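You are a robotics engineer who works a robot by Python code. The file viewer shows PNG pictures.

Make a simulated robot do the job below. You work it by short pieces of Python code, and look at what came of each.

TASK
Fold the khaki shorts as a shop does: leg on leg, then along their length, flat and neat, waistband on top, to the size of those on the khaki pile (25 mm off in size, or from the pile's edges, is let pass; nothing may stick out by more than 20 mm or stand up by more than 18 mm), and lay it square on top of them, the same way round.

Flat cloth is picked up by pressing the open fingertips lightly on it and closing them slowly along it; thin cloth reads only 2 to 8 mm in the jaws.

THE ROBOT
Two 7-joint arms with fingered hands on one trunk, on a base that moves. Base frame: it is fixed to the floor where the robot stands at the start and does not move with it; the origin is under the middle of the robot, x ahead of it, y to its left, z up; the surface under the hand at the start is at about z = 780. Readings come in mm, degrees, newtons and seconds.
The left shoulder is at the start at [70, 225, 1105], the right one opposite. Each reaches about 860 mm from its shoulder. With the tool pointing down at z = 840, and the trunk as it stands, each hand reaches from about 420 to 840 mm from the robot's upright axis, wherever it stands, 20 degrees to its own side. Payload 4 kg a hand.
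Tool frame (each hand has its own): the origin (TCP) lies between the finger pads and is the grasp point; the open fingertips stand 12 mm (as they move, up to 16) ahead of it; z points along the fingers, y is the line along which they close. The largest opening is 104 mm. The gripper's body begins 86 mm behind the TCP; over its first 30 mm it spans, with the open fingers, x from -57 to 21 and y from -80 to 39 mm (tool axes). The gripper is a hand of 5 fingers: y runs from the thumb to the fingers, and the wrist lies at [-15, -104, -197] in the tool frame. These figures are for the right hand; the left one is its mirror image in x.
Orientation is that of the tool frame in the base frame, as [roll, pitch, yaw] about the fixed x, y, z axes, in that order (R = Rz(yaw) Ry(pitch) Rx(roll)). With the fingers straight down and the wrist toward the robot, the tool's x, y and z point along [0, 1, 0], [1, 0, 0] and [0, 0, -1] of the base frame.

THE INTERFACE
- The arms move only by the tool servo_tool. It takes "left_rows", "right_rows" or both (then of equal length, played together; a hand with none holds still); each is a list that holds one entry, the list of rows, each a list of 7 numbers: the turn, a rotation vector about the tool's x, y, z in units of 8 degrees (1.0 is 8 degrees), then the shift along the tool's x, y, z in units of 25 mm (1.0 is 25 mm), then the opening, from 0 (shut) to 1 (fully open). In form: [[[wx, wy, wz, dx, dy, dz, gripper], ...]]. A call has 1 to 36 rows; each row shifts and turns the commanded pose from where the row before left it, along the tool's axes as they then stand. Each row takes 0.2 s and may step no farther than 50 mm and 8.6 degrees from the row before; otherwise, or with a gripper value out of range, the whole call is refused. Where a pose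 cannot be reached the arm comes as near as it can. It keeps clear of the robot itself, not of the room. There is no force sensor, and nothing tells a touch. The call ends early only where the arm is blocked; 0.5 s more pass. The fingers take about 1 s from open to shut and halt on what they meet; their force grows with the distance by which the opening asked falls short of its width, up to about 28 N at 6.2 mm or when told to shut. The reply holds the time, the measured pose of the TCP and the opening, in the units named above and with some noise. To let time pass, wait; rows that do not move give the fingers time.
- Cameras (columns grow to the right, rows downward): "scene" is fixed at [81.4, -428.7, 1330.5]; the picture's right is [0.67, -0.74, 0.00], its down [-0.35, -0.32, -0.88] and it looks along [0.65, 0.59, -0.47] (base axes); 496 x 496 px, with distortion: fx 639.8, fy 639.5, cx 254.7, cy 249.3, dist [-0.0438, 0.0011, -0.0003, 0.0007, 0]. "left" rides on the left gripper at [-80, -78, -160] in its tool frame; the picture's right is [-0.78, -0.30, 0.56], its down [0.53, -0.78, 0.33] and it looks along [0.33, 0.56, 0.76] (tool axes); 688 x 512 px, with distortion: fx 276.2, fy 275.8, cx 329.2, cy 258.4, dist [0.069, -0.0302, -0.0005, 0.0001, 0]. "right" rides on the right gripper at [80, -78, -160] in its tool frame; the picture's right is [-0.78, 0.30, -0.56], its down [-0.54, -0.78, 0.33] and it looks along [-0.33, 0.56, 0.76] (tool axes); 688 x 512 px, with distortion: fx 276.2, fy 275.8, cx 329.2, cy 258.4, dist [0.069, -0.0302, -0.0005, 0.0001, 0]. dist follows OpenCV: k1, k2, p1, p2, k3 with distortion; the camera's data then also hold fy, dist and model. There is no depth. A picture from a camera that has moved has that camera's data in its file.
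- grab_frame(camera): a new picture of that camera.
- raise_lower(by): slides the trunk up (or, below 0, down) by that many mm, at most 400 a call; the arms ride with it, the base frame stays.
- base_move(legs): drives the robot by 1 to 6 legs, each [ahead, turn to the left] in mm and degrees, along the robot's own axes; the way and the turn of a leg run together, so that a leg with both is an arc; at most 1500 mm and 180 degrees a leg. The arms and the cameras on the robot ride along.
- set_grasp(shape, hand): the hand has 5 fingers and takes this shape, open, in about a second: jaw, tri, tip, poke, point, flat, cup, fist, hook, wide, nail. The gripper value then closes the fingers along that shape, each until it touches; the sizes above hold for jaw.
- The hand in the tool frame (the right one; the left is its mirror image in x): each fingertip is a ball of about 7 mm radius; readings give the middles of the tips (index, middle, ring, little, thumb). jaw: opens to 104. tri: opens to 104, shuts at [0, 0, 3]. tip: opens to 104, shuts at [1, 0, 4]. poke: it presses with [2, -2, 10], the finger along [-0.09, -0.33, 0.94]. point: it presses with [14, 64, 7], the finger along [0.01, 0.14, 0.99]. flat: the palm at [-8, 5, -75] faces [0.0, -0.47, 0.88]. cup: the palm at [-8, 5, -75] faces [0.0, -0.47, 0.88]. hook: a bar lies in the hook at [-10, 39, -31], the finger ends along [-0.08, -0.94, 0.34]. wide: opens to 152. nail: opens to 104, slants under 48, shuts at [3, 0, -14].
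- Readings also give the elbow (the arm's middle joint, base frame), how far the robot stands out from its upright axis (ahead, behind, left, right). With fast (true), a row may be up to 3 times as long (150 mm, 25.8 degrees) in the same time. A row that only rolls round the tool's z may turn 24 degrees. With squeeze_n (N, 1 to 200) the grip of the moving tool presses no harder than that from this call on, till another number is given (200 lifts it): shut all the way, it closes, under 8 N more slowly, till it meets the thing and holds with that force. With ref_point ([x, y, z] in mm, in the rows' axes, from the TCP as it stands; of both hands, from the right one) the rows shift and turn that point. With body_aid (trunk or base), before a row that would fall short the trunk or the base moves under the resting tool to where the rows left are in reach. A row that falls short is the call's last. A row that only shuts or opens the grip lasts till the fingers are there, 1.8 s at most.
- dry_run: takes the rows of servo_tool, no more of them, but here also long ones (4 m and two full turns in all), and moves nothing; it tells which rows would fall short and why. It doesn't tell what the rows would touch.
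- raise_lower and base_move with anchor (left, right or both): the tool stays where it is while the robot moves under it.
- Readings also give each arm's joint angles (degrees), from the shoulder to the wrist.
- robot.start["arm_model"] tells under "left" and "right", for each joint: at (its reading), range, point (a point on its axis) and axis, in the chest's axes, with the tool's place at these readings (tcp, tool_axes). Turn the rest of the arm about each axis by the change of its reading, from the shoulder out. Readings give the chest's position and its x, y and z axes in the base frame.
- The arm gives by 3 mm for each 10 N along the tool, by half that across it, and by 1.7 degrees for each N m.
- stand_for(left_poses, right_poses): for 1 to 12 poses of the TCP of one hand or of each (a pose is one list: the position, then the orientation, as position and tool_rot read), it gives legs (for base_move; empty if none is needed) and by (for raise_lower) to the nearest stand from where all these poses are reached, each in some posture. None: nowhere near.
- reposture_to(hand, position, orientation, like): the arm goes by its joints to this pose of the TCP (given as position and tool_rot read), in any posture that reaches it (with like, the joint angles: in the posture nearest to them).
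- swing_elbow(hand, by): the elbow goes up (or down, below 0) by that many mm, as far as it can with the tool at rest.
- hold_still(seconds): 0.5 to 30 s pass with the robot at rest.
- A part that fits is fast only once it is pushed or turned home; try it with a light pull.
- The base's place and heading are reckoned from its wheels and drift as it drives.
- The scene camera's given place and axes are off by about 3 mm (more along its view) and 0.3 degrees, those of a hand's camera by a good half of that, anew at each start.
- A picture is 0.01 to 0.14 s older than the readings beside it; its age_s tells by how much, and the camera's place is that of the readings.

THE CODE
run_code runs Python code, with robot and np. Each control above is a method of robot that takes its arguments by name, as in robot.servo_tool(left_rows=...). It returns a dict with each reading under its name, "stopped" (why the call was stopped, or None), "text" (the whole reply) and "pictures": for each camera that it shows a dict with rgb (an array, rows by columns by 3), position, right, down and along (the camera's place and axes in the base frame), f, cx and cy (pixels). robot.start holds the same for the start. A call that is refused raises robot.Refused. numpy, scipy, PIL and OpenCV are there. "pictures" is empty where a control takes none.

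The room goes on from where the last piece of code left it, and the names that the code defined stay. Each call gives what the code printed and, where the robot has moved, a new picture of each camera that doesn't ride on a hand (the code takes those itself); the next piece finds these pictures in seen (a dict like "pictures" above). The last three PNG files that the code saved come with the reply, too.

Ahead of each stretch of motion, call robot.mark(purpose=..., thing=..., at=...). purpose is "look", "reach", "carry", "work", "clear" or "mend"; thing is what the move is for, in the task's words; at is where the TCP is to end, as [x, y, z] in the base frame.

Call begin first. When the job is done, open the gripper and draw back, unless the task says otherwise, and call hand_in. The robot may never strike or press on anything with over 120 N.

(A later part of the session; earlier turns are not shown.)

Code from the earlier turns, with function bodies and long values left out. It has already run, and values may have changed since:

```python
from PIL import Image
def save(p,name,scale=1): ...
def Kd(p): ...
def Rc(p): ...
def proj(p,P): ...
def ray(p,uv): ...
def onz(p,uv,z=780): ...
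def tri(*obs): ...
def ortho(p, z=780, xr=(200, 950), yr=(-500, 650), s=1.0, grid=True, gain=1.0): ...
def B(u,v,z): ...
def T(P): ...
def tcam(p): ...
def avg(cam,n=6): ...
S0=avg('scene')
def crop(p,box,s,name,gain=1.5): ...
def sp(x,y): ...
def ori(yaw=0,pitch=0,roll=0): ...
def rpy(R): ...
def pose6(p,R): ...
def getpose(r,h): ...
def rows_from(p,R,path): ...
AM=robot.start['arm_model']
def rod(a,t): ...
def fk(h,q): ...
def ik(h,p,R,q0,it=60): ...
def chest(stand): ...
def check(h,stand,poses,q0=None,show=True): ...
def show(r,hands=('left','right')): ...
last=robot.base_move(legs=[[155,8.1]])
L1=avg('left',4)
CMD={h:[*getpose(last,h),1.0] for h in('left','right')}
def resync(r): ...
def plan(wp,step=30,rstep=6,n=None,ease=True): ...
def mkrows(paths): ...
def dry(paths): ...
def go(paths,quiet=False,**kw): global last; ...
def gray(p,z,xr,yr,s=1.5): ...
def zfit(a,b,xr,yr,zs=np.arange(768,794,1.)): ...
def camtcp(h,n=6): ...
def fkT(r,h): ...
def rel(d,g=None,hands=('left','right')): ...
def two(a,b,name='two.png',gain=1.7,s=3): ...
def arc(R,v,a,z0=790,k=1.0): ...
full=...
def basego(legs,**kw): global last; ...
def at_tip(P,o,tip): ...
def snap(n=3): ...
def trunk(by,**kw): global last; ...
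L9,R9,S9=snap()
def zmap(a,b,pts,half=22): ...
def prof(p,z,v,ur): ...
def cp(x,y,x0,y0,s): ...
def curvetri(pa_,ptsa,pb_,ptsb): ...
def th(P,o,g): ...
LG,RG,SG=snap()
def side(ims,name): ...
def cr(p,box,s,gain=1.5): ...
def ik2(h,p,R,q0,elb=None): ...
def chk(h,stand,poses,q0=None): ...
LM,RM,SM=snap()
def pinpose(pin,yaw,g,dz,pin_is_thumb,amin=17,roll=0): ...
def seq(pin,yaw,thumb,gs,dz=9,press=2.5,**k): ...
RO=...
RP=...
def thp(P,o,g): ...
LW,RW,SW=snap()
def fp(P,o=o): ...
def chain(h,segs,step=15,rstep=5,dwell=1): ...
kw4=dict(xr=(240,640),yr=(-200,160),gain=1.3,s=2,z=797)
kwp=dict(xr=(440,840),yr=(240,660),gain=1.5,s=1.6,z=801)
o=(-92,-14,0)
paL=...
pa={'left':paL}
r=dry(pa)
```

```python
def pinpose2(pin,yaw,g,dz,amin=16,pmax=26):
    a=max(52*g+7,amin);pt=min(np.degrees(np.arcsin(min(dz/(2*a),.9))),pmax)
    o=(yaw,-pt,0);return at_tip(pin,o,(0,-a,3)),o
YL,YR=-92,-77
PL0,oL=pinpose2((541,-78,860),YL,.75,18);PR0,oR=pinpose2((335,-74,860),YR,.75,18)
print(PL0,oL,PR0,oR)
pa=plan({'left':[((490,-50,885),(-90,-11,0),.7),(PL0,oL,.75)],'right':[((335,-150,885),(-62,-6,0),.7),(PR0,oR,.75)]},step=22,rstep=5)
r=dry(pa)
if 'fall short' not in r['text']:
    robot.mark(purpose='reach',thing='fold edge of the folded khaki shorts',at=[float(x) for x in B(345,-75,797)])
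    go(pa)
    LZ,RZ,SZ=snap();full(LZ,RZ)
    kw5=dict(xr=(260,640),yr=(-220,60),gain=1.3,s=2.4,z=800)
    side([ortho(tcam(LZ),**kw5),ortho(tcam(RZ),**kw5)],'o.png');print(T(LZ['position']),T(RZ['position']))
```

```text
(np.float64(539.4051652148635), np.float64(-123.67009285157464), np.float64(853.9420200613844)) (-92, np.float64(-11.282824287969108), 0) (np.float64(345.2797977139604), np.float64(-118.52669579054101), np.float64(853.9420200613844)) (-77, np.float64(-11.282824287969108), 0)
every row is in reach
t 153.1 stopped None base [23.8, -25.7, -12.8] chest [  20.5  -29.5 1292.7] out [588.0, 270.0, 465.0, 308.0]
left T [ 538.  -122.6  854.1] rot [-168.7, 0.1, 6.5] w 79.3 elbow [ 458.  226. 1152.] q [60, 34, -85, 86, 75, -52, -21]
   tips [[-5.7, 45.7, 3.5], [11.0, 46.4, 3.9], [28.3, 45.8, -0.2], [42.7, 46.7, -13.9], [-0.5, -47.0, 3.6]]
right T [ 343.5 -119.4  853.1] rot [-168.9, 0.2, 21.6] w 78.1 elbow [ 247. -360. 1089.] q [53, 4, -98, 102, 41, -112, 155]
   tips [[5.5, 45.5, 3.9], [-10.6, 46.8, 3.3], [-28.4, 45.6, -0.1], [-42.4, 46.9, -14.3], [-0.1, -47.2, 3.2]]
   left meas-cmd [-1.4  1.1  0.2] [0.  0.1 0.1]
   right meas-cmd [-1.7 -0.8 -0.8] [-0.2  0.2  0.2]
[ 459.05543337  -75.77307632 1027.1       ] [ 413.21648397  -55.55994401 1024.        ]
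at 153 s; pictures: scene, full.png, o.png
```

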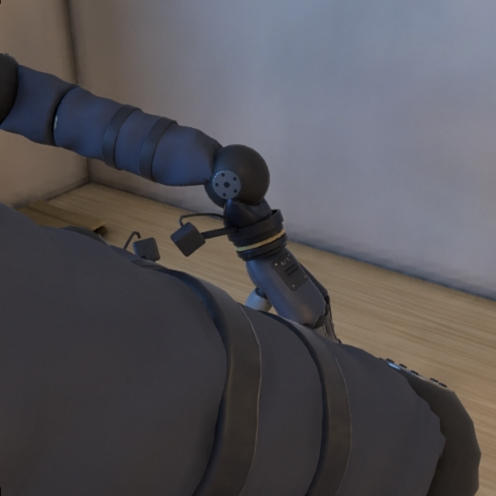

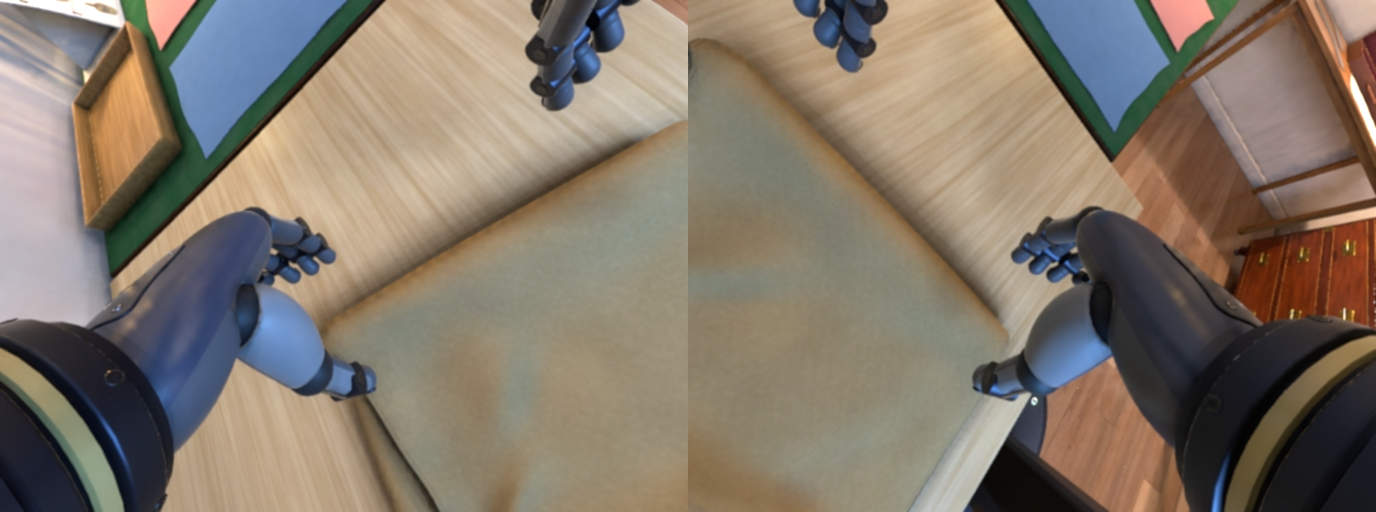

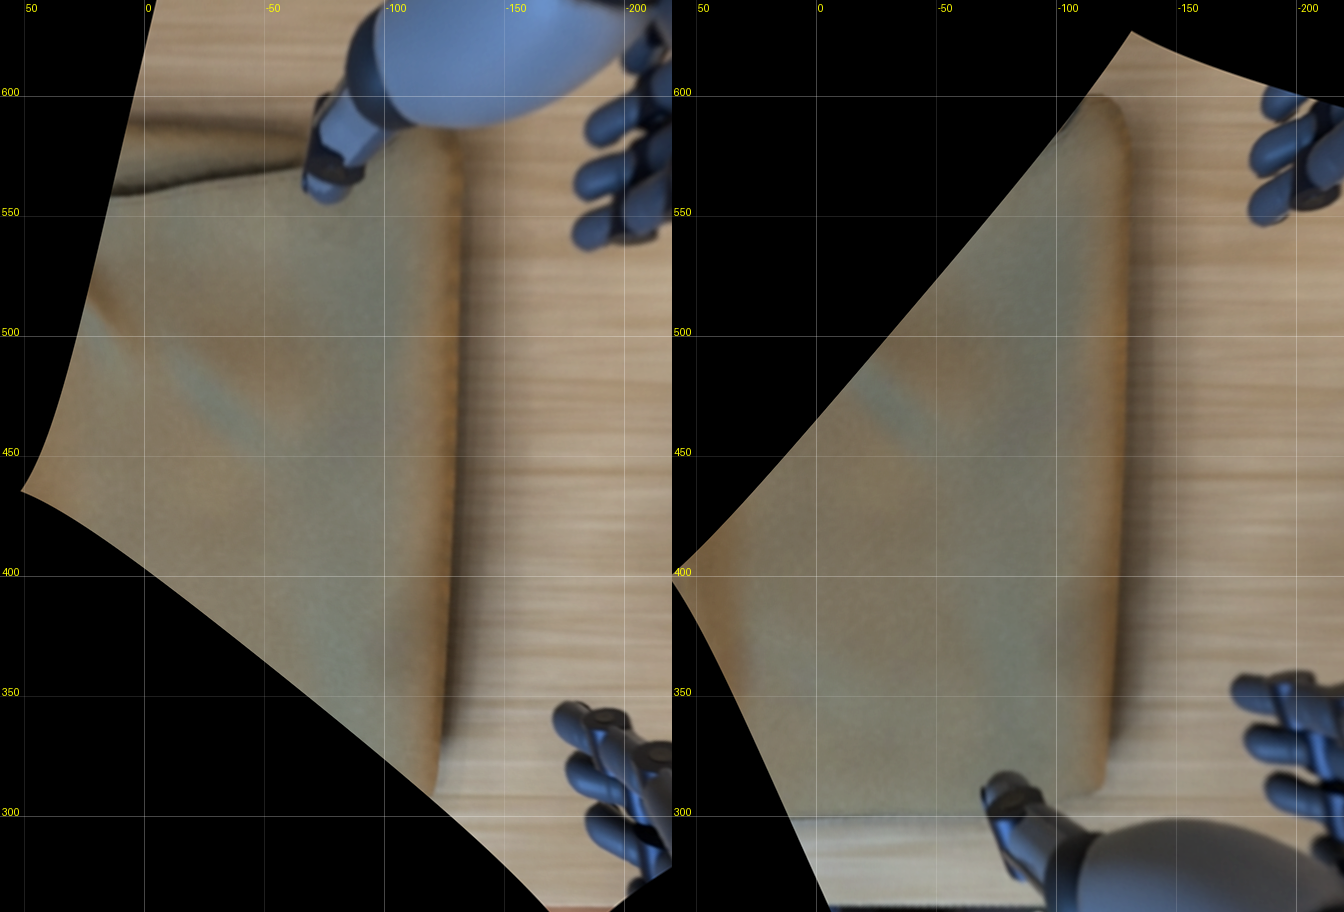

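```python
import inspect
L,R,S=snap()
full(L,R)
print({h:(T(CMD[h][0]),CMD[h][2]) for h in CMD})
```

```text
{'left': (array([ 539.40516521, -123.67009285,  853.94202006]), 0.75), 'right': (array([ 345.27979771, -118.52669579,  853.94202006]), 0.75)}
at 153 s; pictures: full.png
```

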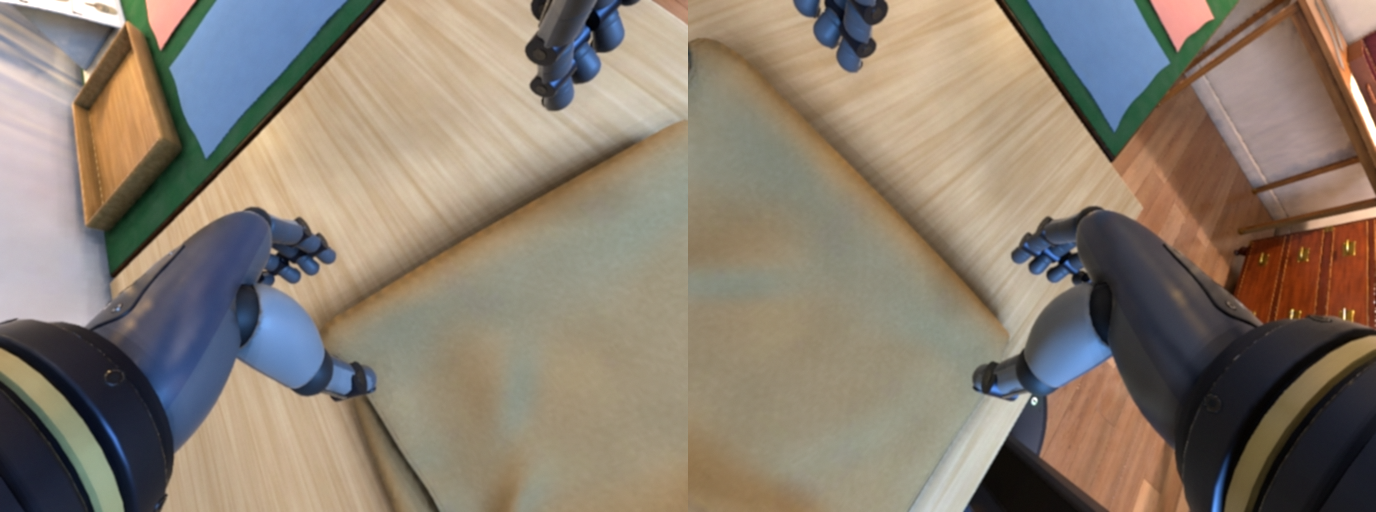

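```python
show(last)
a=ortho(tcam(L),z=808,xr=(240,660),yr=(-220,200),s=1.6,gain=1.5)
b=ortho(tcam(R),z=808,xr=(240,660),yr=(-220,200),s=1.6,gain=1.5)
I=Image.new('RGB',(a.width*2,a.height));I.paste(a,(0,0));I.paste(b,(a.width,0));I.save('o.png')
crop(S,(0,0,496,496),2,'s.png',1.2)
crop(S0,(0,0,496,496),2,'s0.png',1.2)
```

```text
t 153.1 stopped None base [23.8, -25.7, -12.8] chest [  20.5  -29.5 1292.7] out [588.0, 270.0, 465.0, 308.0]
left T [ 538.  -122.6  854.1] rot [-168.7, 0.1, 6.5] w 79.3 elbow [ 458.  226. 1152.] q [60, 34, -85, 86, 75, -52, -21]
   tips [[-5.7, 45.7, 3.5], [11.0, 46.4, 3.9], [28.3, 45.8, -0.2], [42.7, 46.7, -13.9], [-0.5, -47.0, 3.6]]
right T [ 343.5 -119.4  853.1] rot [-168.9, 0.2, 21.6] w 78.1 elbow [ 247. -360. 1089.] q [53, 4, -98, 102, 41, -112, 155]
   tips [[5.5, 45.5, 3.9], [-10.6, 46.8, 3.3], [-28.4, 45.6, -0.1], [-42.4, 46.9, -14.3], [-0.1, -47.2, 3.2]]
at 153 s; pictures: o.png, s.png, s0.png
```

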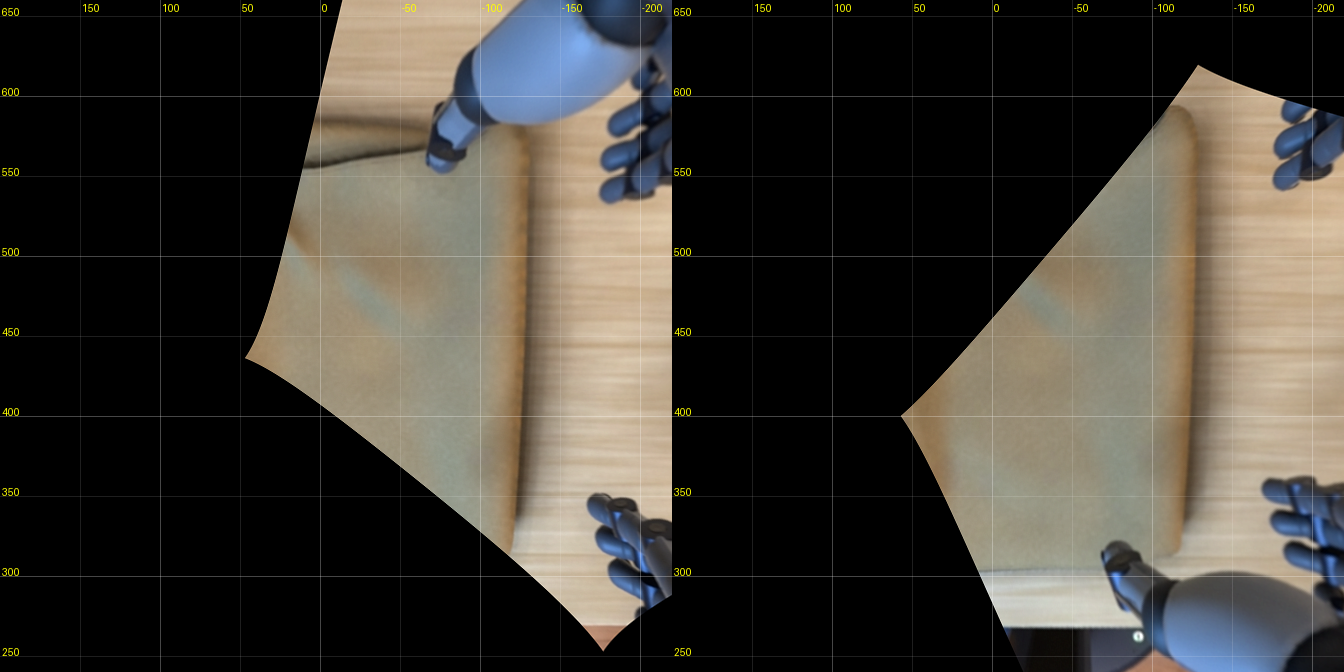

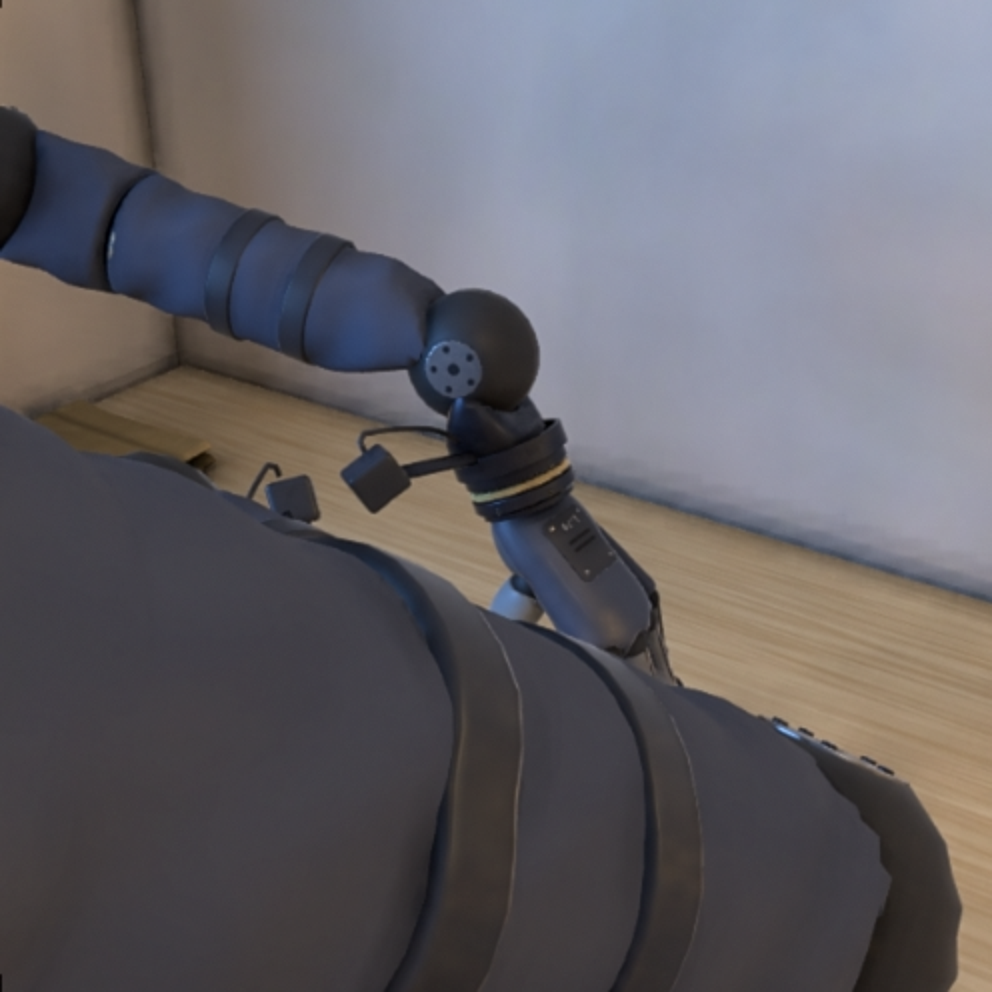

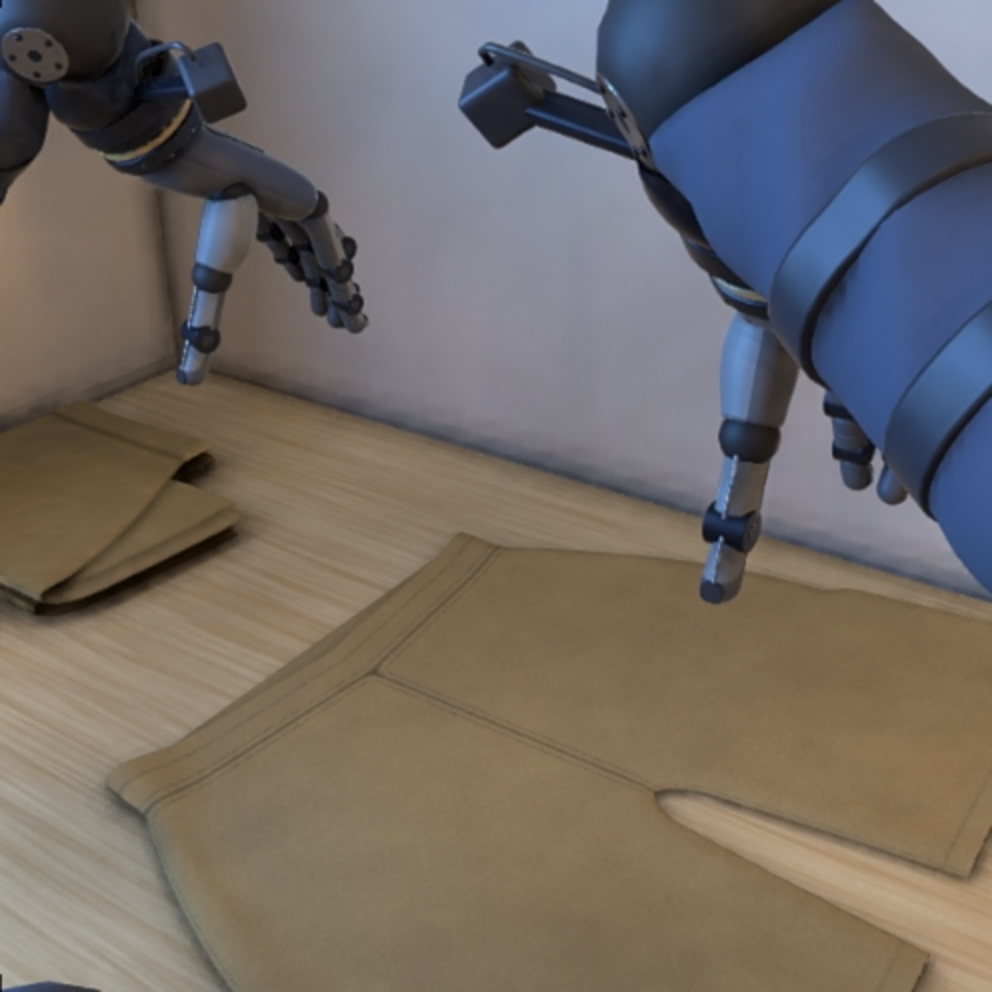

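```python
YL,YR=-92,-77
land={'left':(545,-80,822),'right':(333,-72,821)}
pin={'left':(545,-58,805),'right':(332,-50,805)}
Y={'left':YL,'right':YR}
wp={}
for h in Y:
    wp[h]=[]
    for P in (land[h],pin[h]):
        p_,o_=pinpose2(P,Y[h],.75,18);wp[h].append((p_,o_,.75))
P1=plan(wp,step=10)
print(len(P1['left']))
def closepath(h,gs,pin_,dz=18):
    out=[]
    for g in gs:
        p_,o_=pinpose2(pin_,Y[h],g,dz);out.append((B(*p_),ori(*o_),float(g)))
    return out
gs=np.linspace(.75,.17,14)[1:]
allp={h:P1[h]+closepath(h,gs,pin[h]) for h in Y}
r=dry(allp)
for h in Y:
    p_,R_,g_=allp[h][-1]
    print(h,T(p_),'cam',T(p_+R_@np.array([-80 if h=='left' else 80,-78,-160.])))
print(proj(S,[L['position'],R['position']])*2)
```

```text
9
every row is in reach
left [544.45222385 -73.68625671 800.68244379] cam [464.49979037 -70.92772448 978.68244065]
right [335.53079085 -65.29353538 800.68244379] cam [413.48792017 -47.33004164 978.68244065]
[[397.71204011 495.08754237]
 [306.93327833 526.94368172]]
at 153 s; pictures: scene
```

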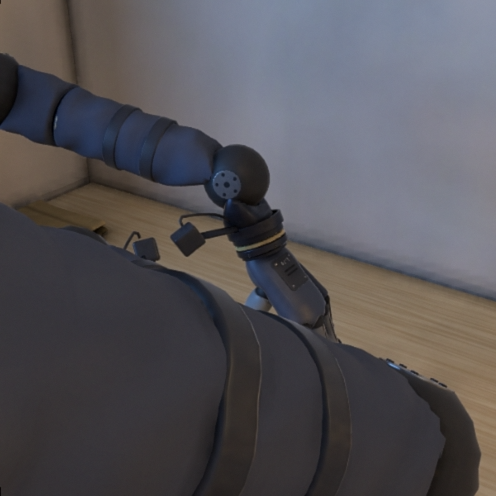

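```python
robot.mark(purpose='reach',thing='fold edge of the khaki shorts',at=[float(x) for x in B(545,-74,801)])
go({h:P1[h]+closepath(h,gs[:5],pin[h]) for h in Y},squeeze_n=18)
L,R,S=snap();full(L,R)
```

```text
t 156.4 stopped None base [23.8, -25.7, -12.8] chest [  19.7  -28.5 1290.6] out [582.0, 270.0, 461.0, 308.0]
left T [542.7 -91.3 799.1] rot [-164.9, -0.1, 6.3] w 52.6 elbow [ 451.  224. 1134.] q [57, 34, -88, 80, 75, -49, -26]
   tips [[-6.1, 32.2, 4.4], [11.4, 33.9, 4.5], [28.3, 34.6, 0.0], [43.1, 36.0, -12.6], [-0.3, -34.6, 2.9]]
right T [338.  -83.4 801.2] rot [-165.3, -0.2, 21.8] w 54.2 elbow [ 235. -333. 1065.] q [48, 0, -101, 93, 37, -104, 154]
   tips [[6.1, 35.2, 4.7], [-11.3, 34.8, 4.9], [-28.3, 34.8, 0.5], [-42.9, 36.7, -12.3], [-0.1, -35.0, 3.0]]
   left meas-cmd [-1.1  0.7  0.2] [-0.1 -0.1 -0.1]
   right meas-cmd [-1.6 -0.3  2.3] [-0.4 -0.3  0.4]
at 156 s; pictures: scene, full.png
```

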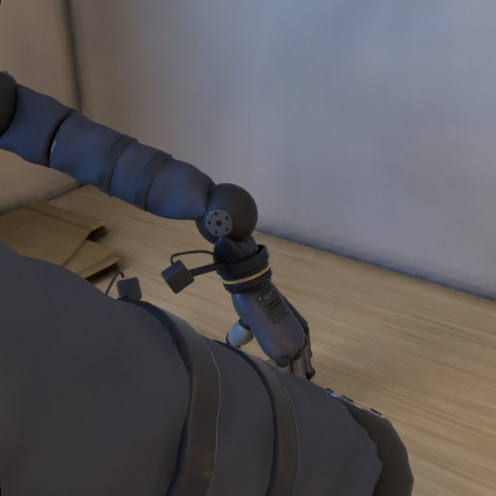

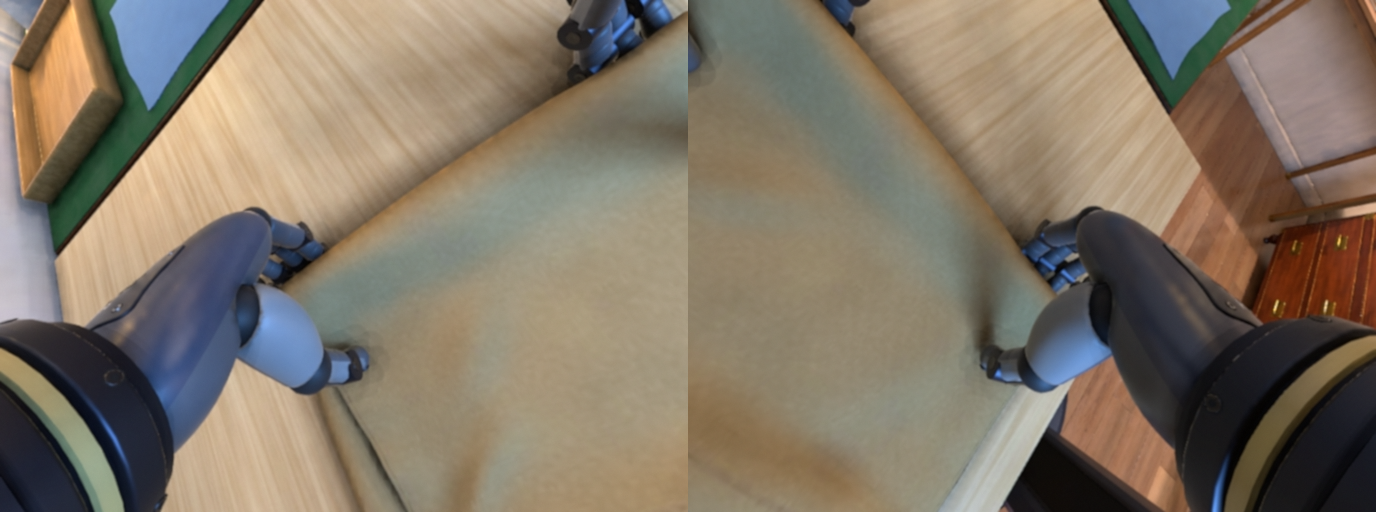

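```python
print(gs)
pin['right']=(332,-50,806)
go({h:closepath(h,np.linspace(gs[4],.33,7)[1:],pin[h],dz=18 if h=='left' else 19) for h in Y})
L,R,S=snap();full(L,R)
def zoom2(L,R,bl=(180,150,480,450),br=(208,150,508,450),s=2,name='z.png',gain=1.6):
    ims=[Image.fromarray(np.clip(p['rgb']*gain,0,255).astype(np.uint8)).crop(b) for p,b in((L,bl),(R,br))]
    ims=[i.resize((i.width*s,i.height*s),Image.BICUBIC) for i in ims]
    I=Image.new('RGB',(ims[0].width+ims[1].width,max(ims[0].height,ims[1].height)));I.paste(ims[0],(0,0));I.paste(ims[1],(ims[0].width,0));I.save(name)
zoom2(L,R)
```

```text
[0.70538462 0.66076923 0.61615385 0.57153846 0.52692308 0.48230769
 0.43769231 0.39307692 0.34846154 0.30384615 0.25923077 0.21461538
 0.17      ]
t 158.1 stopped None base [23.8, -25.7, -12.8] chest [  19.6  -27.6 1292.2] out [582.0, 270.0, 449.0, 308.0]
left T [543.7 -80.9 799.2] rot [-158.1, -0.2, 6.1] w 31.0 elbow [ 456.  210. 1141.] q [58, 32, -90, 78, 72, -55, -22]
   tips [[-6.6, 21.6, 4.1], [10.8, 23.3, 4.5], [27.1, 25.4, 0.9], [41.7, 26.3, -12.0], [-0.1, -24.0, 3.4]]
right T [335.8 -72.8 798.8] rot [-156.9, 0.2, 21.5] w 31.3 elbow [ 226. -353. 1065.] q [47, 4, -99, 95, 40, -97, 152]
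   tips [[6.4, 21.1, 3.9], [-10.5, 24.1, 4.4], [-28.6, 23.8, 0.4], [-41.8, 26.6, -11.7], [-0.2, -22.7, 3.2]]
   left meas-cmd [-0.5  0.6  0.4] [ 0.  -0.2 -0.3]
   right meas-cmd [-1.5 -0.  -0.5] [-0.1  0.2  0.1]
at 159 s; pictures: scene, full.png, z.png
```

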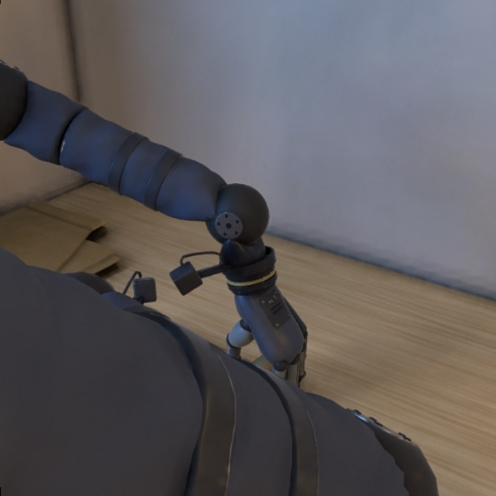

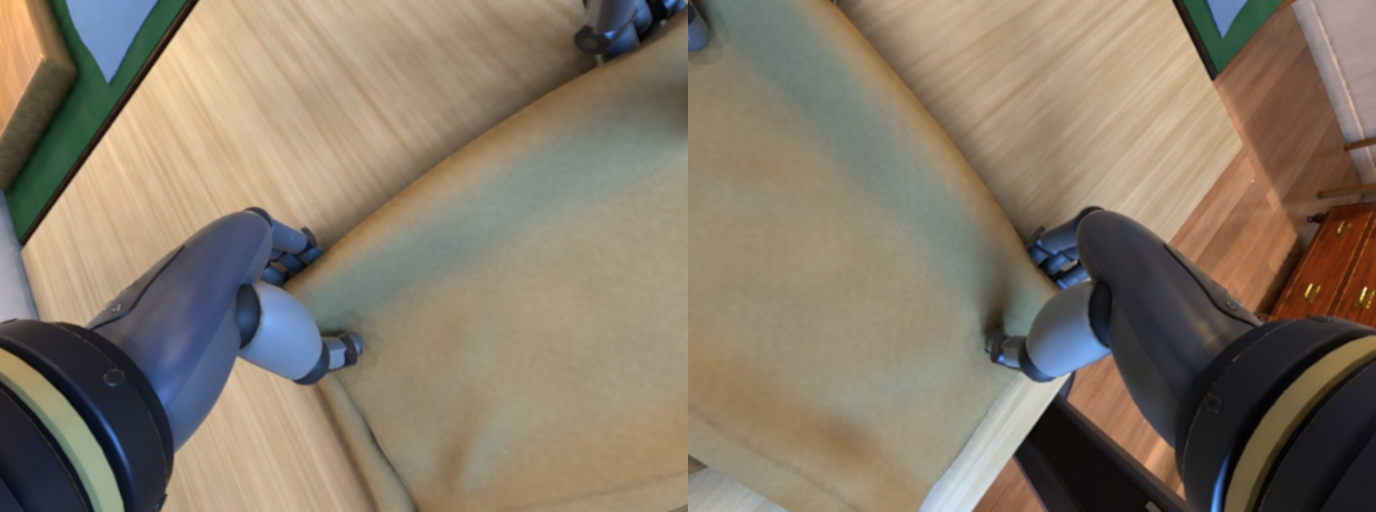

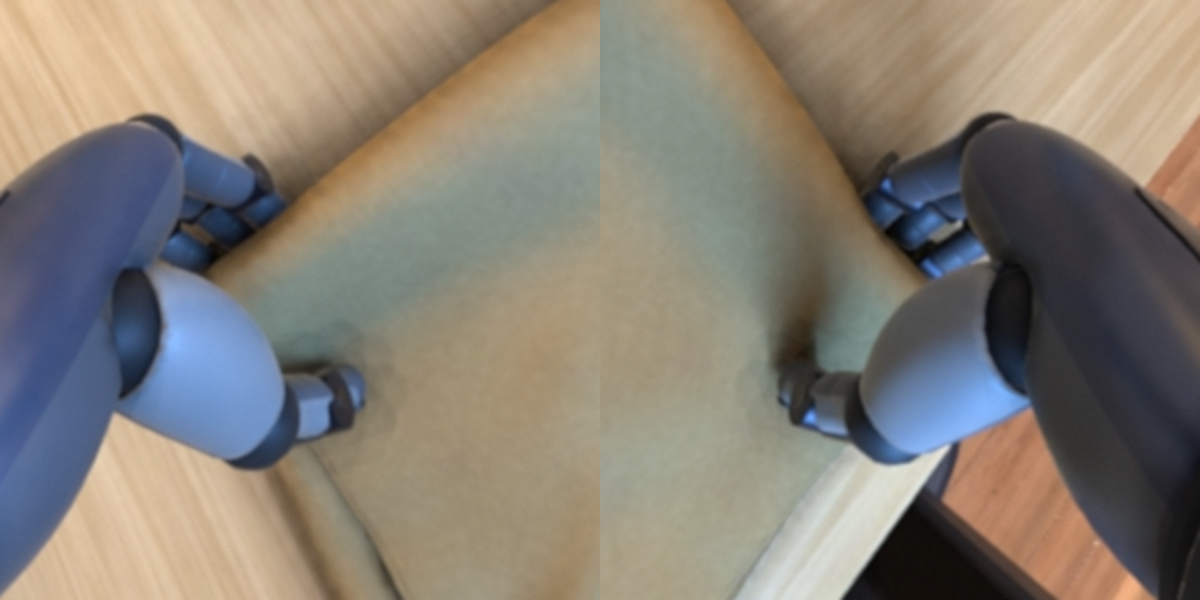

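```python
pp={h:closepath(h,[.29,.25,.21,.17,.13],pin[h],dz=18 if h=='left' else 19) for h in Y}
for h in Y:
    p_,R_,g_=pp[h][-1]
    pp[h]+=[(p_,R_,.07),(p_,R_,0.),(p_,R_,0.)]
go(pp,squeeze_n=18)
L,R,S=snap();full(L,R);zoom2(L,R)
```

```text
t 161.2 stopped None base [23.8, -25.7, -12.8] chest [  19.9  -27.9 1292.2] out [580.0, 270.0, 444.0, 308.0]
left T [541.5 -71.9 800.8] rot [-154.0, 0.0, 6.2] w 11.8 elbow [ 458.  203. 1144.] q [60, 30, -91, 78, 71, -59, -20]
   tips [[-5.6, 14.0, 4.1], [10.8, 12.8, 2.9], [28.5, 11.5, -0.5], [43.8, 11.4, -12.7], [-1.3, -4.8, 0.8]]
right T [335.1 -65.9 801.9] rot [-154.2, 0.2, 21.6] w 14.1 elbow [ 224. -353. 1064.] q [47, 4, -98, 96, 41, -96, 152]
   tips [[5.5, 15.4, 3.6], [-11.0, 13.6, 4.4], [-28.0, 10.0, 1.9], [-41.9, 12.3, -12.4], [2.0, -4.6, 0.5]]
   left meas-cmd [-2.9  1.8  0.1] [-0.  -0.  -0.2]
   right meas-cmd [-0.5 -0.6  0.2] [-0.2  0.1  0.2]
at 161 s; pictures: scene, full.png, z.png
```

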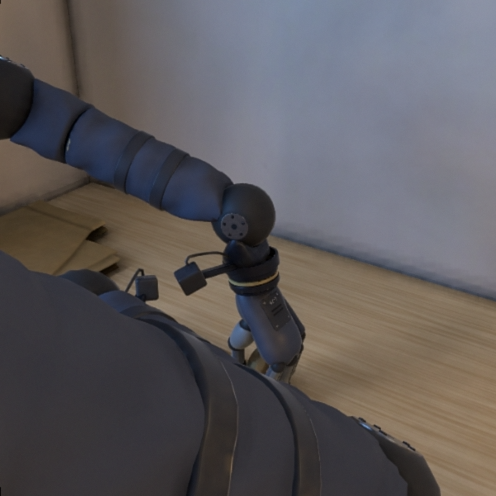

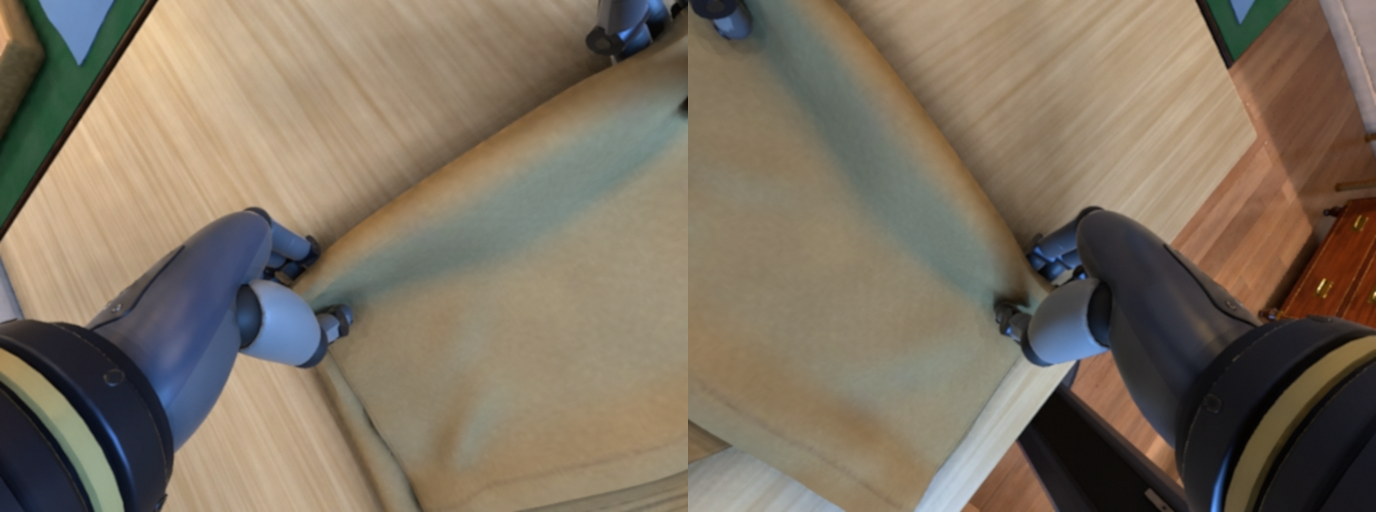

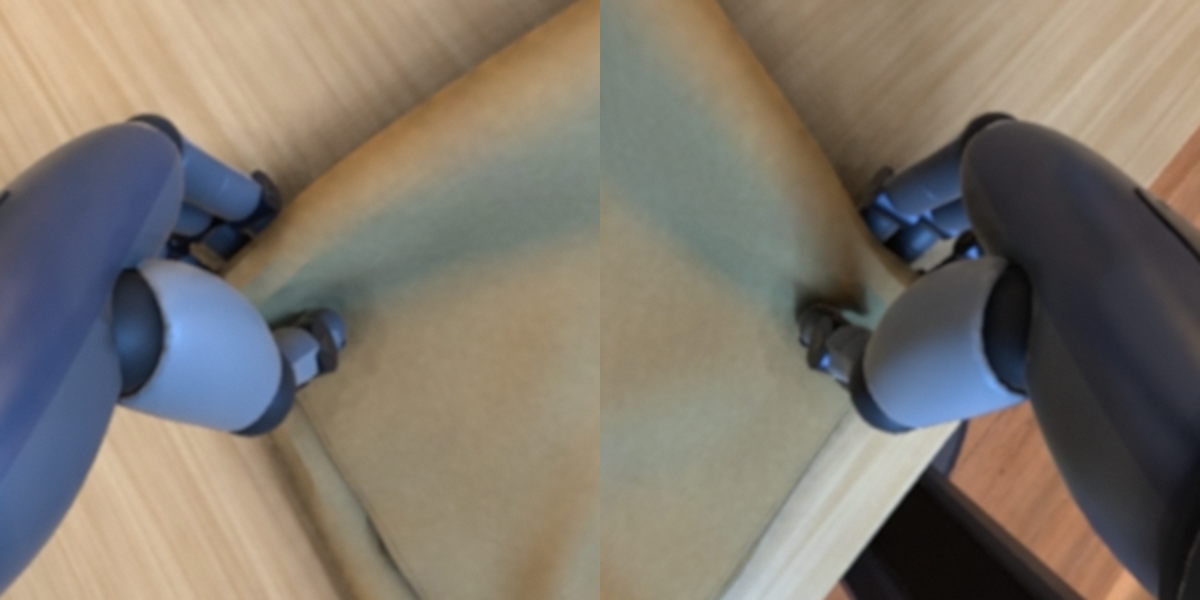

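```python
print(robot.start['chest position'],last['chest position'])
for h in ('left','right'):
    print(h,[j['range'] for j in robot.start['arm_model'][h]['joints']] if 'joints' in robot.start['arm_model'][h] else robot.start['arm_model'][h].keys())
for stand in [(185,-20,35,1291),(185,-20,35,1400),(190,60,30,1350)]:
    print(stand)
    chk('left',stand,[((760,545,1080),(-10,10,8)),((660,545,950),(-10,25,8)),((535,545,835),(-10,35,8))])
    chk('right',stand,[((760,340,1080),(5,10,0)),((660,340,950),(5,25,0)),((535,340,835),(5,35,0))],q0=[50,10,-70,80,60,-40,40])
```

```text
[-0.0, 0.1, 1105.5] [23.8, -24.7, 1292.2]
left dict_keys(['at', 'range', 'point', 'axis', 'slides', 'tcp', 'tool_axes'])
right dict_keys(['at', 'range', 'point', 'axis', 'slides', 'tcp', 'tool_axes'])
(185, -20, 35, 1291)
l (760, 545, 1080) (-10, 10, 8) err 0 0 margin 33 q [ 81  16 -68  35  89 -50 -38] elbow [ 334.  446. 1245.]
l (660, 545, 950) (-10, 25, 8) err 0 0 margin 59 q [ 55  38 -65  65 105 -25 -55] elbow [ 190.  491. 1145.]
l (535, 545, 835) (-10, 35, 8) err 0 0 margin 21 q [  24   42  -41   64  143  -31 -111] elbow [  91.  444. 1064.]
r (760, 340, 1080) (5, 10, 0) err 0 0 margin 16 q [ 72   5 -68  72  18 -99  81] elbow [ 636.    9. 1196.]
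r (660, 340, 950) (5, 25, 0) err 0 0 margin 12 q [  53   -2  -80   76  -10 -103   97] elbow [ 572.   12. 1096.]
r (535, 340, 835) (5, 35, 0) err 0 0 margin 5 q [  34  -18  -89   53  -32 -102  111] elbow [ 443.   33. 1035.]
(185, -20, 35, 1400)
l (760, 545, 1080) (-10, 10, 8) err 0 0 margin 17 q [ 73   8 -64  19  94 -42 -56] elbow [ 357.  410. 1312.]
l (660, 545, 950) (-10, 25, 8) err 0 0 margin 41 q [ 45  25 -50  43 116 -29 -87] elbow [ 226.  437. 1194.]
l (535, 545, 835) (-10, 35, 8) err 0 0 margin 18 q [  32   21  -32   20  143  -53 -135] elbow [ 198.  399. 1147.]
r (760, 340, 1080) (5, 10, 0) err 0 0 margin 27 q [ 67   5 -78  66  18 -88  90] elbow [ 626.    3. 1273.]
r (660, 340, 950) (5, 25, 0) err 0 0 margin 17 q [ 52  -6 -95  58  -3 -90 112] elbow [ 549.   28. 1198.]
r (535, 340, 835) (5, 35, 0) err 16 5 margin 0 q [ 28 -23 -90  29 -35 -83 125] elbow [ 401.   36. 1139.]
(190, 60, 30, 1350)
l (760, 545, 1080) (-10, 10, 8) err 0 0 margin 52 q [ 72  29 -74  64  72 -42 -10] elbow [ 313.  557. 1265.]
l (660, 545, 950) (-10, 25, 8) err 0 0 margin 65 q [ 51  45 -76  79  72  -8 -16] elbow [ 194.  578. 1198.]
l (535, 545, 835) (-10, 35, 8) err 0 0 margin 55 q [ 39  51 -92  71  57  31  -2] elbow [ 139.  570. 1175.]
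r (760, 340, 1080) (5, 10, 0) err 0 0 margin 18 q [ 66  12 -74  85  18 -97  87] elbow [ 650.    5. 1224.]
r (660, 340, 950) (5, 25, 0) err 0 0 margin 14 q [  49    5  -90   84  -10 -101  104] elbow [ 584.   20. 1135.]
r (535, 340, 835) (5, 35, 0) err 0 0 margin 12 q [  27  -11  -96   57  -36 -100  117] elbow [ 445.   46. 1065.]
at 161 s; pictures: none, as the robot has not moved
```

```python
print(AM['left']['range'],AM['right']['range'])
for stand in [(190,20,35,1291),(170,20,30,1291),(190,30,40,1291),(150,0,35,1291),(200,60,40,1291),(200,60,45,1291)]:
    print(stand)
    chk('left',stand,[((760,548,1080),(-5,10,8)),((660,548,950),(-5,25,8)),((535,548,835),(-5,35,8))])
    chk('right',stand,[((760,340,1080),(13,10,0)),((660,340,950),(13,25,0)),((535,340,835),(13,35,0))],q0=[50,10,-70,80,60,-40,40])
```

```text
[[-66.0, 170.0], [-23.0, 147.0], [-147.0, 147.0], [2.0, 144.0], [-164.0, 164.0], [-115.0, 115.0], [-172.0, 172.0]] [[-66.0, 170.0], [-23.0, 147.0], [-147.0, 147.0], [2.0, 144.0], [-164.0, 164.0], [-115.0, 115.0], [-172.0, 172.0]]
(190, 20, 35, 1291)
l (760, 548, 1080) (-5, 10, 8) err 0 0 margin 44 q [ 80  21 -74  53  77 -47 -14] elbow [ 316.  504. 1240.]
l (660, 548, 950) (-5, 25, 8) err 0 0 margin 65 q [ 56  42 -72  78  71 -17 -14] elbow [ 179.  537. 1151.]
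l (535, 548, 835) (-5, 35, 8) err 0 0 margin 62 q [ 43  52 -85  77  50  20   5] elbow [  97.  534. 1133.]
r (760, 340, 1080) (13, 10, 0) err 0 0 margin 18 q [ 72  16 -71  87  24 -97  80] elbow [ 671.   -8. 1197.]
r (660, 340, 950) (13, 25, 0) err 0 0 margin 13 q [  53    9  -85   92   -7 -102   96] elbow [ 613.    0. 1097.]
r (535, 340, 835) (13, 35, 0) err 0 0 margin 14 q [  30   -5  -89   73  -39 -101  105] elbow [ 480.   10. 1008.]
(170, 20, 30, 1291)
l (760, 548, 1080) (-5, 10, 8) err 0 0 margin 49 q [ 80  26 -75  54  78 -46 -13] elbow [ 315.  511. 1244.]
l (660, 548, 950) (-5, 25, 8) err 0 0 margin 65 q [ 55  46 -71  79  68 -16  -9] elbow [ 180.  546. 1157.]
l (535, 548, 835) (-5, 35, 8) err 0 0 margin 64 q [ 40  56 -83  78  57  21  -1] elbow [ 101.  543. 1139.]
r (760, 340, 1080) (13, 10, 0) err 0 0 margin 22 q [ 69   8 -66  78  19 -93  72] elbow [ 626.   -7. 1183.]
r (660, 340, 950) (13, 25, 0) err 0 0 margin 19 q [ 54   5 -85  86  -7 -96  94] elbow [ 580.  -12. 1100.]
r (535, 340, 835) (13, 35, 0) err 0 0 margin 14 q [  39   -9 -101   69  -26 -101  111] elbow [ 481.   20. 1037.]
(190, 30, 40, 1291)
l (760, 548, 1080) (-5, 10, 8) err 0 0 margin 34 q [ 81  11 -74  45  79 -46 -18] elbow [ 318.  490. 1243.]
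l (660, 548, 950) (-5, 25, 8) err 0 0 margin 57 q [ 59  34 -76  74  73 -17 -15] elbow [ 180.  536. 1151.]
l (535, 548, 835) (-5, 35, 8) err 0 0 margin 55 q [ 49  46 -92  75  53  20   3] elbow [  96.  537. 1131.]
r (760, 340, 1080) (13, 10, 0) err 0 0 margin 16 q [ 72  26 -73  95  27 -99  84] elbow [ 693.   -5. 1205.]
r (660, 340, 950) (13, 25, 0) err 0 0 margin 10 q [  50   16  -82   99   -9 -105   96] elbow [ 627.    7. 1088.]
r (535, 340, 835) (13, 35, 0) err 0 0 margin 14 q [  24    0  -81   79  -47 -101  101] elbow [478.   5. 990.]
(150, 0, 35, 1291)
l (760, 548, 1080) (-5, 10, 8) err 0 0 margin 20 q [ 83   6 -70  22  88 -46 -36] elbow [ 338.  427. 1259.]
l (660, 548, 950) (-5, 25, 8) err 0 0 margin 57 q [ 58  34 -70  64  88 -19 -34] elbow [ 183.  503. 1147.]
l (535, 548, 835) (-5, 35, 8) err 0 0 margin 34 q [  23   36  -37   67  130  -23 -102] elbow [  72.  446. 1045.]
r (760, 340, 1080) (13, 10, 0) err 0 0 margin 24 q [ 70  12 -65  76  20 -91  72] elbow [ 620.   -8. 1188.]
r (660, 340, 950) (13, 25, 0) err 0 0 margin 20 q [ 55   9 -82  84  -6 -95  94] elbow [ 575.  -13. 1104.]
r (535, 340, 835) (13, 35, 0) err 0 0 margin 15 q [  41   -6  -98   68  -24 -100  112] elbow [ 478.   20. 1042.]
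(200, 60, 40, 1291)
l (760, 548, 1080) (-5, 10, 8) err 0 0 margin 37 q [ 80  14 -75  56  72 -47  -7] elbow [ 313.  532. 1237.]
l (660, 548, 950) (-5, 25, 8) err 0 0 margin 58 q [ 54  35 -70  81  56 -21  -3] elbow [ 175.  558. 1129.]
l (535, 548, 835) (-5, 35, 8) err 0 0 margin 62 q [ 39  47 -80  82  50  14  -1] elbow [  78.  551. 1108.]
r (760, 340, 1080) (13, 10, 0) err 0 0 margin 14 q [  74   31  -75  103   30 -101   88] elbow [ 712.   -2. 1213.]
r (660, 340, 950) (13, 25, 0) err 0 0 margin 7 q [  46   20  -80  106  -13 -108   95] elbow [ 636.   11. 1075.]
r (535, 340, 835) (13, 35, 0) err 0 0 margin 14 q [  18    3  -78   85  -53 -101   98] elbow [476.   2. 978.]
(200, 60, 45, 1291)
l (760, 548, 1080) (-5, 10, 8) err 0 0 margin 28 q [ 81   5 -76  47  77 -46 -14] elbow [ 315.  506. 1245.]
l (660, 548, 950) (-5, 25, 8) err 0 0 margin 50 q [ 57  27 -73  76  62 -21 -10] elbow [ 175.  545. 1131.]
l (535, 548, 835) (-5, 35, 8) err 0 0 margin 57 q [ 48  41 -90  78  53  15  -1] elbow [  83.  548. 1115.]
r (760, 340, 1080) (13, 10, 0) err 0 0 margin 14 q [  76   39  -79  108   33 -101   92] elbow [7.29e+02 1.00e+00 1.23e+03]
r (660, 340, 950) (13, 25, 0) err 0 0 margin 4 q [  68   24 -105  110   11 -111  121] elbow [ 694.   68. 1172.]
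r (535, 340, 835) (13, 35, 0) err 0 0 margin 11 q [  16    6  -75   88  -54 -104   98] elbow [487.   7. 975.]
at 161 s; pictures: none, as the robot has not moved
```

```python
pL0,pR0=T(CMD['left'][0]),T(CMD['right'][0]);print(pL0,pR0)
d0=pL0-pR0;SP=np.linalg.norm(d0[:2]);A0=np.degrees(np.arctan2(d0[1],d0[0]));print(SP,A0,(pL0+pR0)/2)
def pair(mid,rot,pitch,rollL=0,dyL=0,dyR=0,sp=None,dzL=0,pitchR=None):
    sp=SP if sp is None else sp
    a=np.radians(A0+rot);e=np.array([np.cos(a),np.sin(a),0])*sp/2;m=np.array(mid,float)
    return {'left':(tuple(m+e+[0,0,dzL]),(YL+rot+dyL,pitch,rollL),None),'right':(tuple(m-e),(YR+rot+dyR,pitch if pitchR is None else pitchR,0),None)}
def wps(lst): return {h:[x[h] for x in lst] for h in ('left','right')}
W=[pair((445,-60,850),1,-24),pair((460,-40,900),6,-20),pair((510,-10,1000),22,-10),pair((560,0,1090),35,0)]
st=(20,-28,-21.2,1292)
for h in Y: chk(h,st,[(tuple(np.round(w[h][0])),w[h][1]) for w in W])
P2=plan(wps(W),step=20);print(len(P2['left']));r=dry(P2)
```

```text
[544.45222385 -73.68625671 800.68244379] [335.53079085 -65.29353538 801.68244379]
209.08993982665882 -2.300429811047957 [439.99150735 -69.48989605 801.18244379]
l (np.float64(550.0), np.float64(-62.0), np.float64(850.0)) (-91, -24, 0) err 0 0 margin 53 q [ 63  36 -89  85  73 -62 -19] elbow [ 463.  231. 1166.]
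l (np.float64(564.0), np.float64(-33.0), np.float64(900.0)) (-86, -20, 0) err 0 0 margin 52 q [ 65  45 -85  92  77 -62 -17] elbow [ 457.  277. 1190.]
l (np.float64(608.0), np.float64(25.0), np.float64(1000.0)) (-70, -10, 0) err 0 0 margin 44 q [ 70  60 -77 100  85 -60 -12] elbow [ 426.  352. 1234.]
l (np.float64(648.0), np.float64(56.0), np.float64(1090.0)) (-57, 0, 0) err 0 0 margin 43 q [ 75  68 -71 101  88 -58  -5] elbow [ 402.  386. 1261.]
r (np.float64(340.0), np.float64(-58.0), np.float64(850.0)) (-76, -24, 0) err 0 0 margin 14 q [  53    2  -97  100   46 -101  155] elbow [ 250. -349. 1089.]
r (np.float64(356.0), np.float64(-47.0), np.float64(900.0)) (-71, -20, 0) err 0 0 margin 14 q [  66   -4 -102  100   58 -101  157] elbow [ 297. -330. 1154.]
r (np.float64(412.0), np.float64(-45.0), np.float64(1000.0)) (-55, -10, 0) err 0 0 margin 12 q [  87  -11 -101   98   69 -102  143] elbow [ 331. -301. 1269.]
r (np.float64(472.0), np.float64(-56.0), np.float64(1090.0)) (-42, 0, 0) err 0 0 margin 12 q [  99  -11  -98   94   68 -101  125] elbow [ 329. -298. 1340.]
21
every row is in reach
at 161 s; pictures: scene
```

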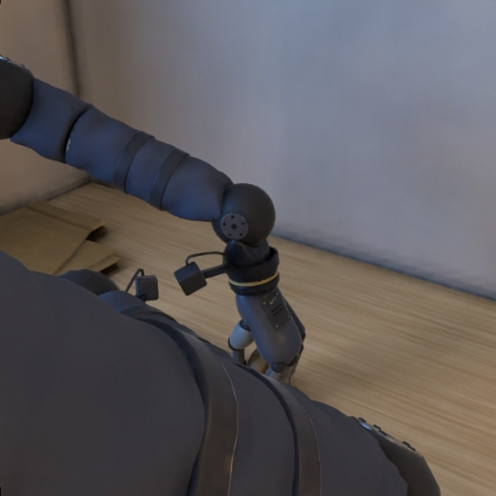

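```python
robot.mark(purpose='carry',thing='folded khaki shorts, to the khaki pile',at=[float(x) for x in B(535,548,830)])
W=[pair((445,-62,850),1,-24),pair((460,-45,900),6,-20)]
go(plan(wps(W),step=14))
L,R,S=snap();full(L,R);zoom2(L,R)
```

```text
t 163.7 stopped None base [23.8, -25.7, -12.8] chest [  20.9  -27.5 1291.3] out [587.0, 270.0, 510.0, 308.0]
left T [562.8 -37.4 897.3] rot [-159.9, -0.2, 12.2] w 10.1 elbow [ 458.  274. 1192.] q [66, 44, -86, 93, 77, -62, -17]
   tips [[-5.6, 14.0, 4.1], [11.9, 11.8, 3.0], [28.3, 9.6, 0.4], [43.0, 9.7, -12.3], [-1.6, -4.7, 1.0]]
right T [353.5 -50.5 900. ] rot [-160.1, 0.3, 27.6] w 13.0 elbow [ 269. -332. 1104.] q [55, -2, -93, 101, 48, -110, 150]
   tips [[7.0, 15.4, 4.4], [-11.0, 13.6, 4.4], [-28.0, 10.0, 1.9], [-42.3, 11.2, -11.7], [2.0, -4.6, 0.5]]
   left meas-cmd [-1.6  0.8 -2.7] [ 0.1 -0.2 -0.2]
   right meas-cmd [-2.2  1.3  0. ] [-0.2  0.3  0.2]
at 164 s; pictures: scene, full.png, z.png
```

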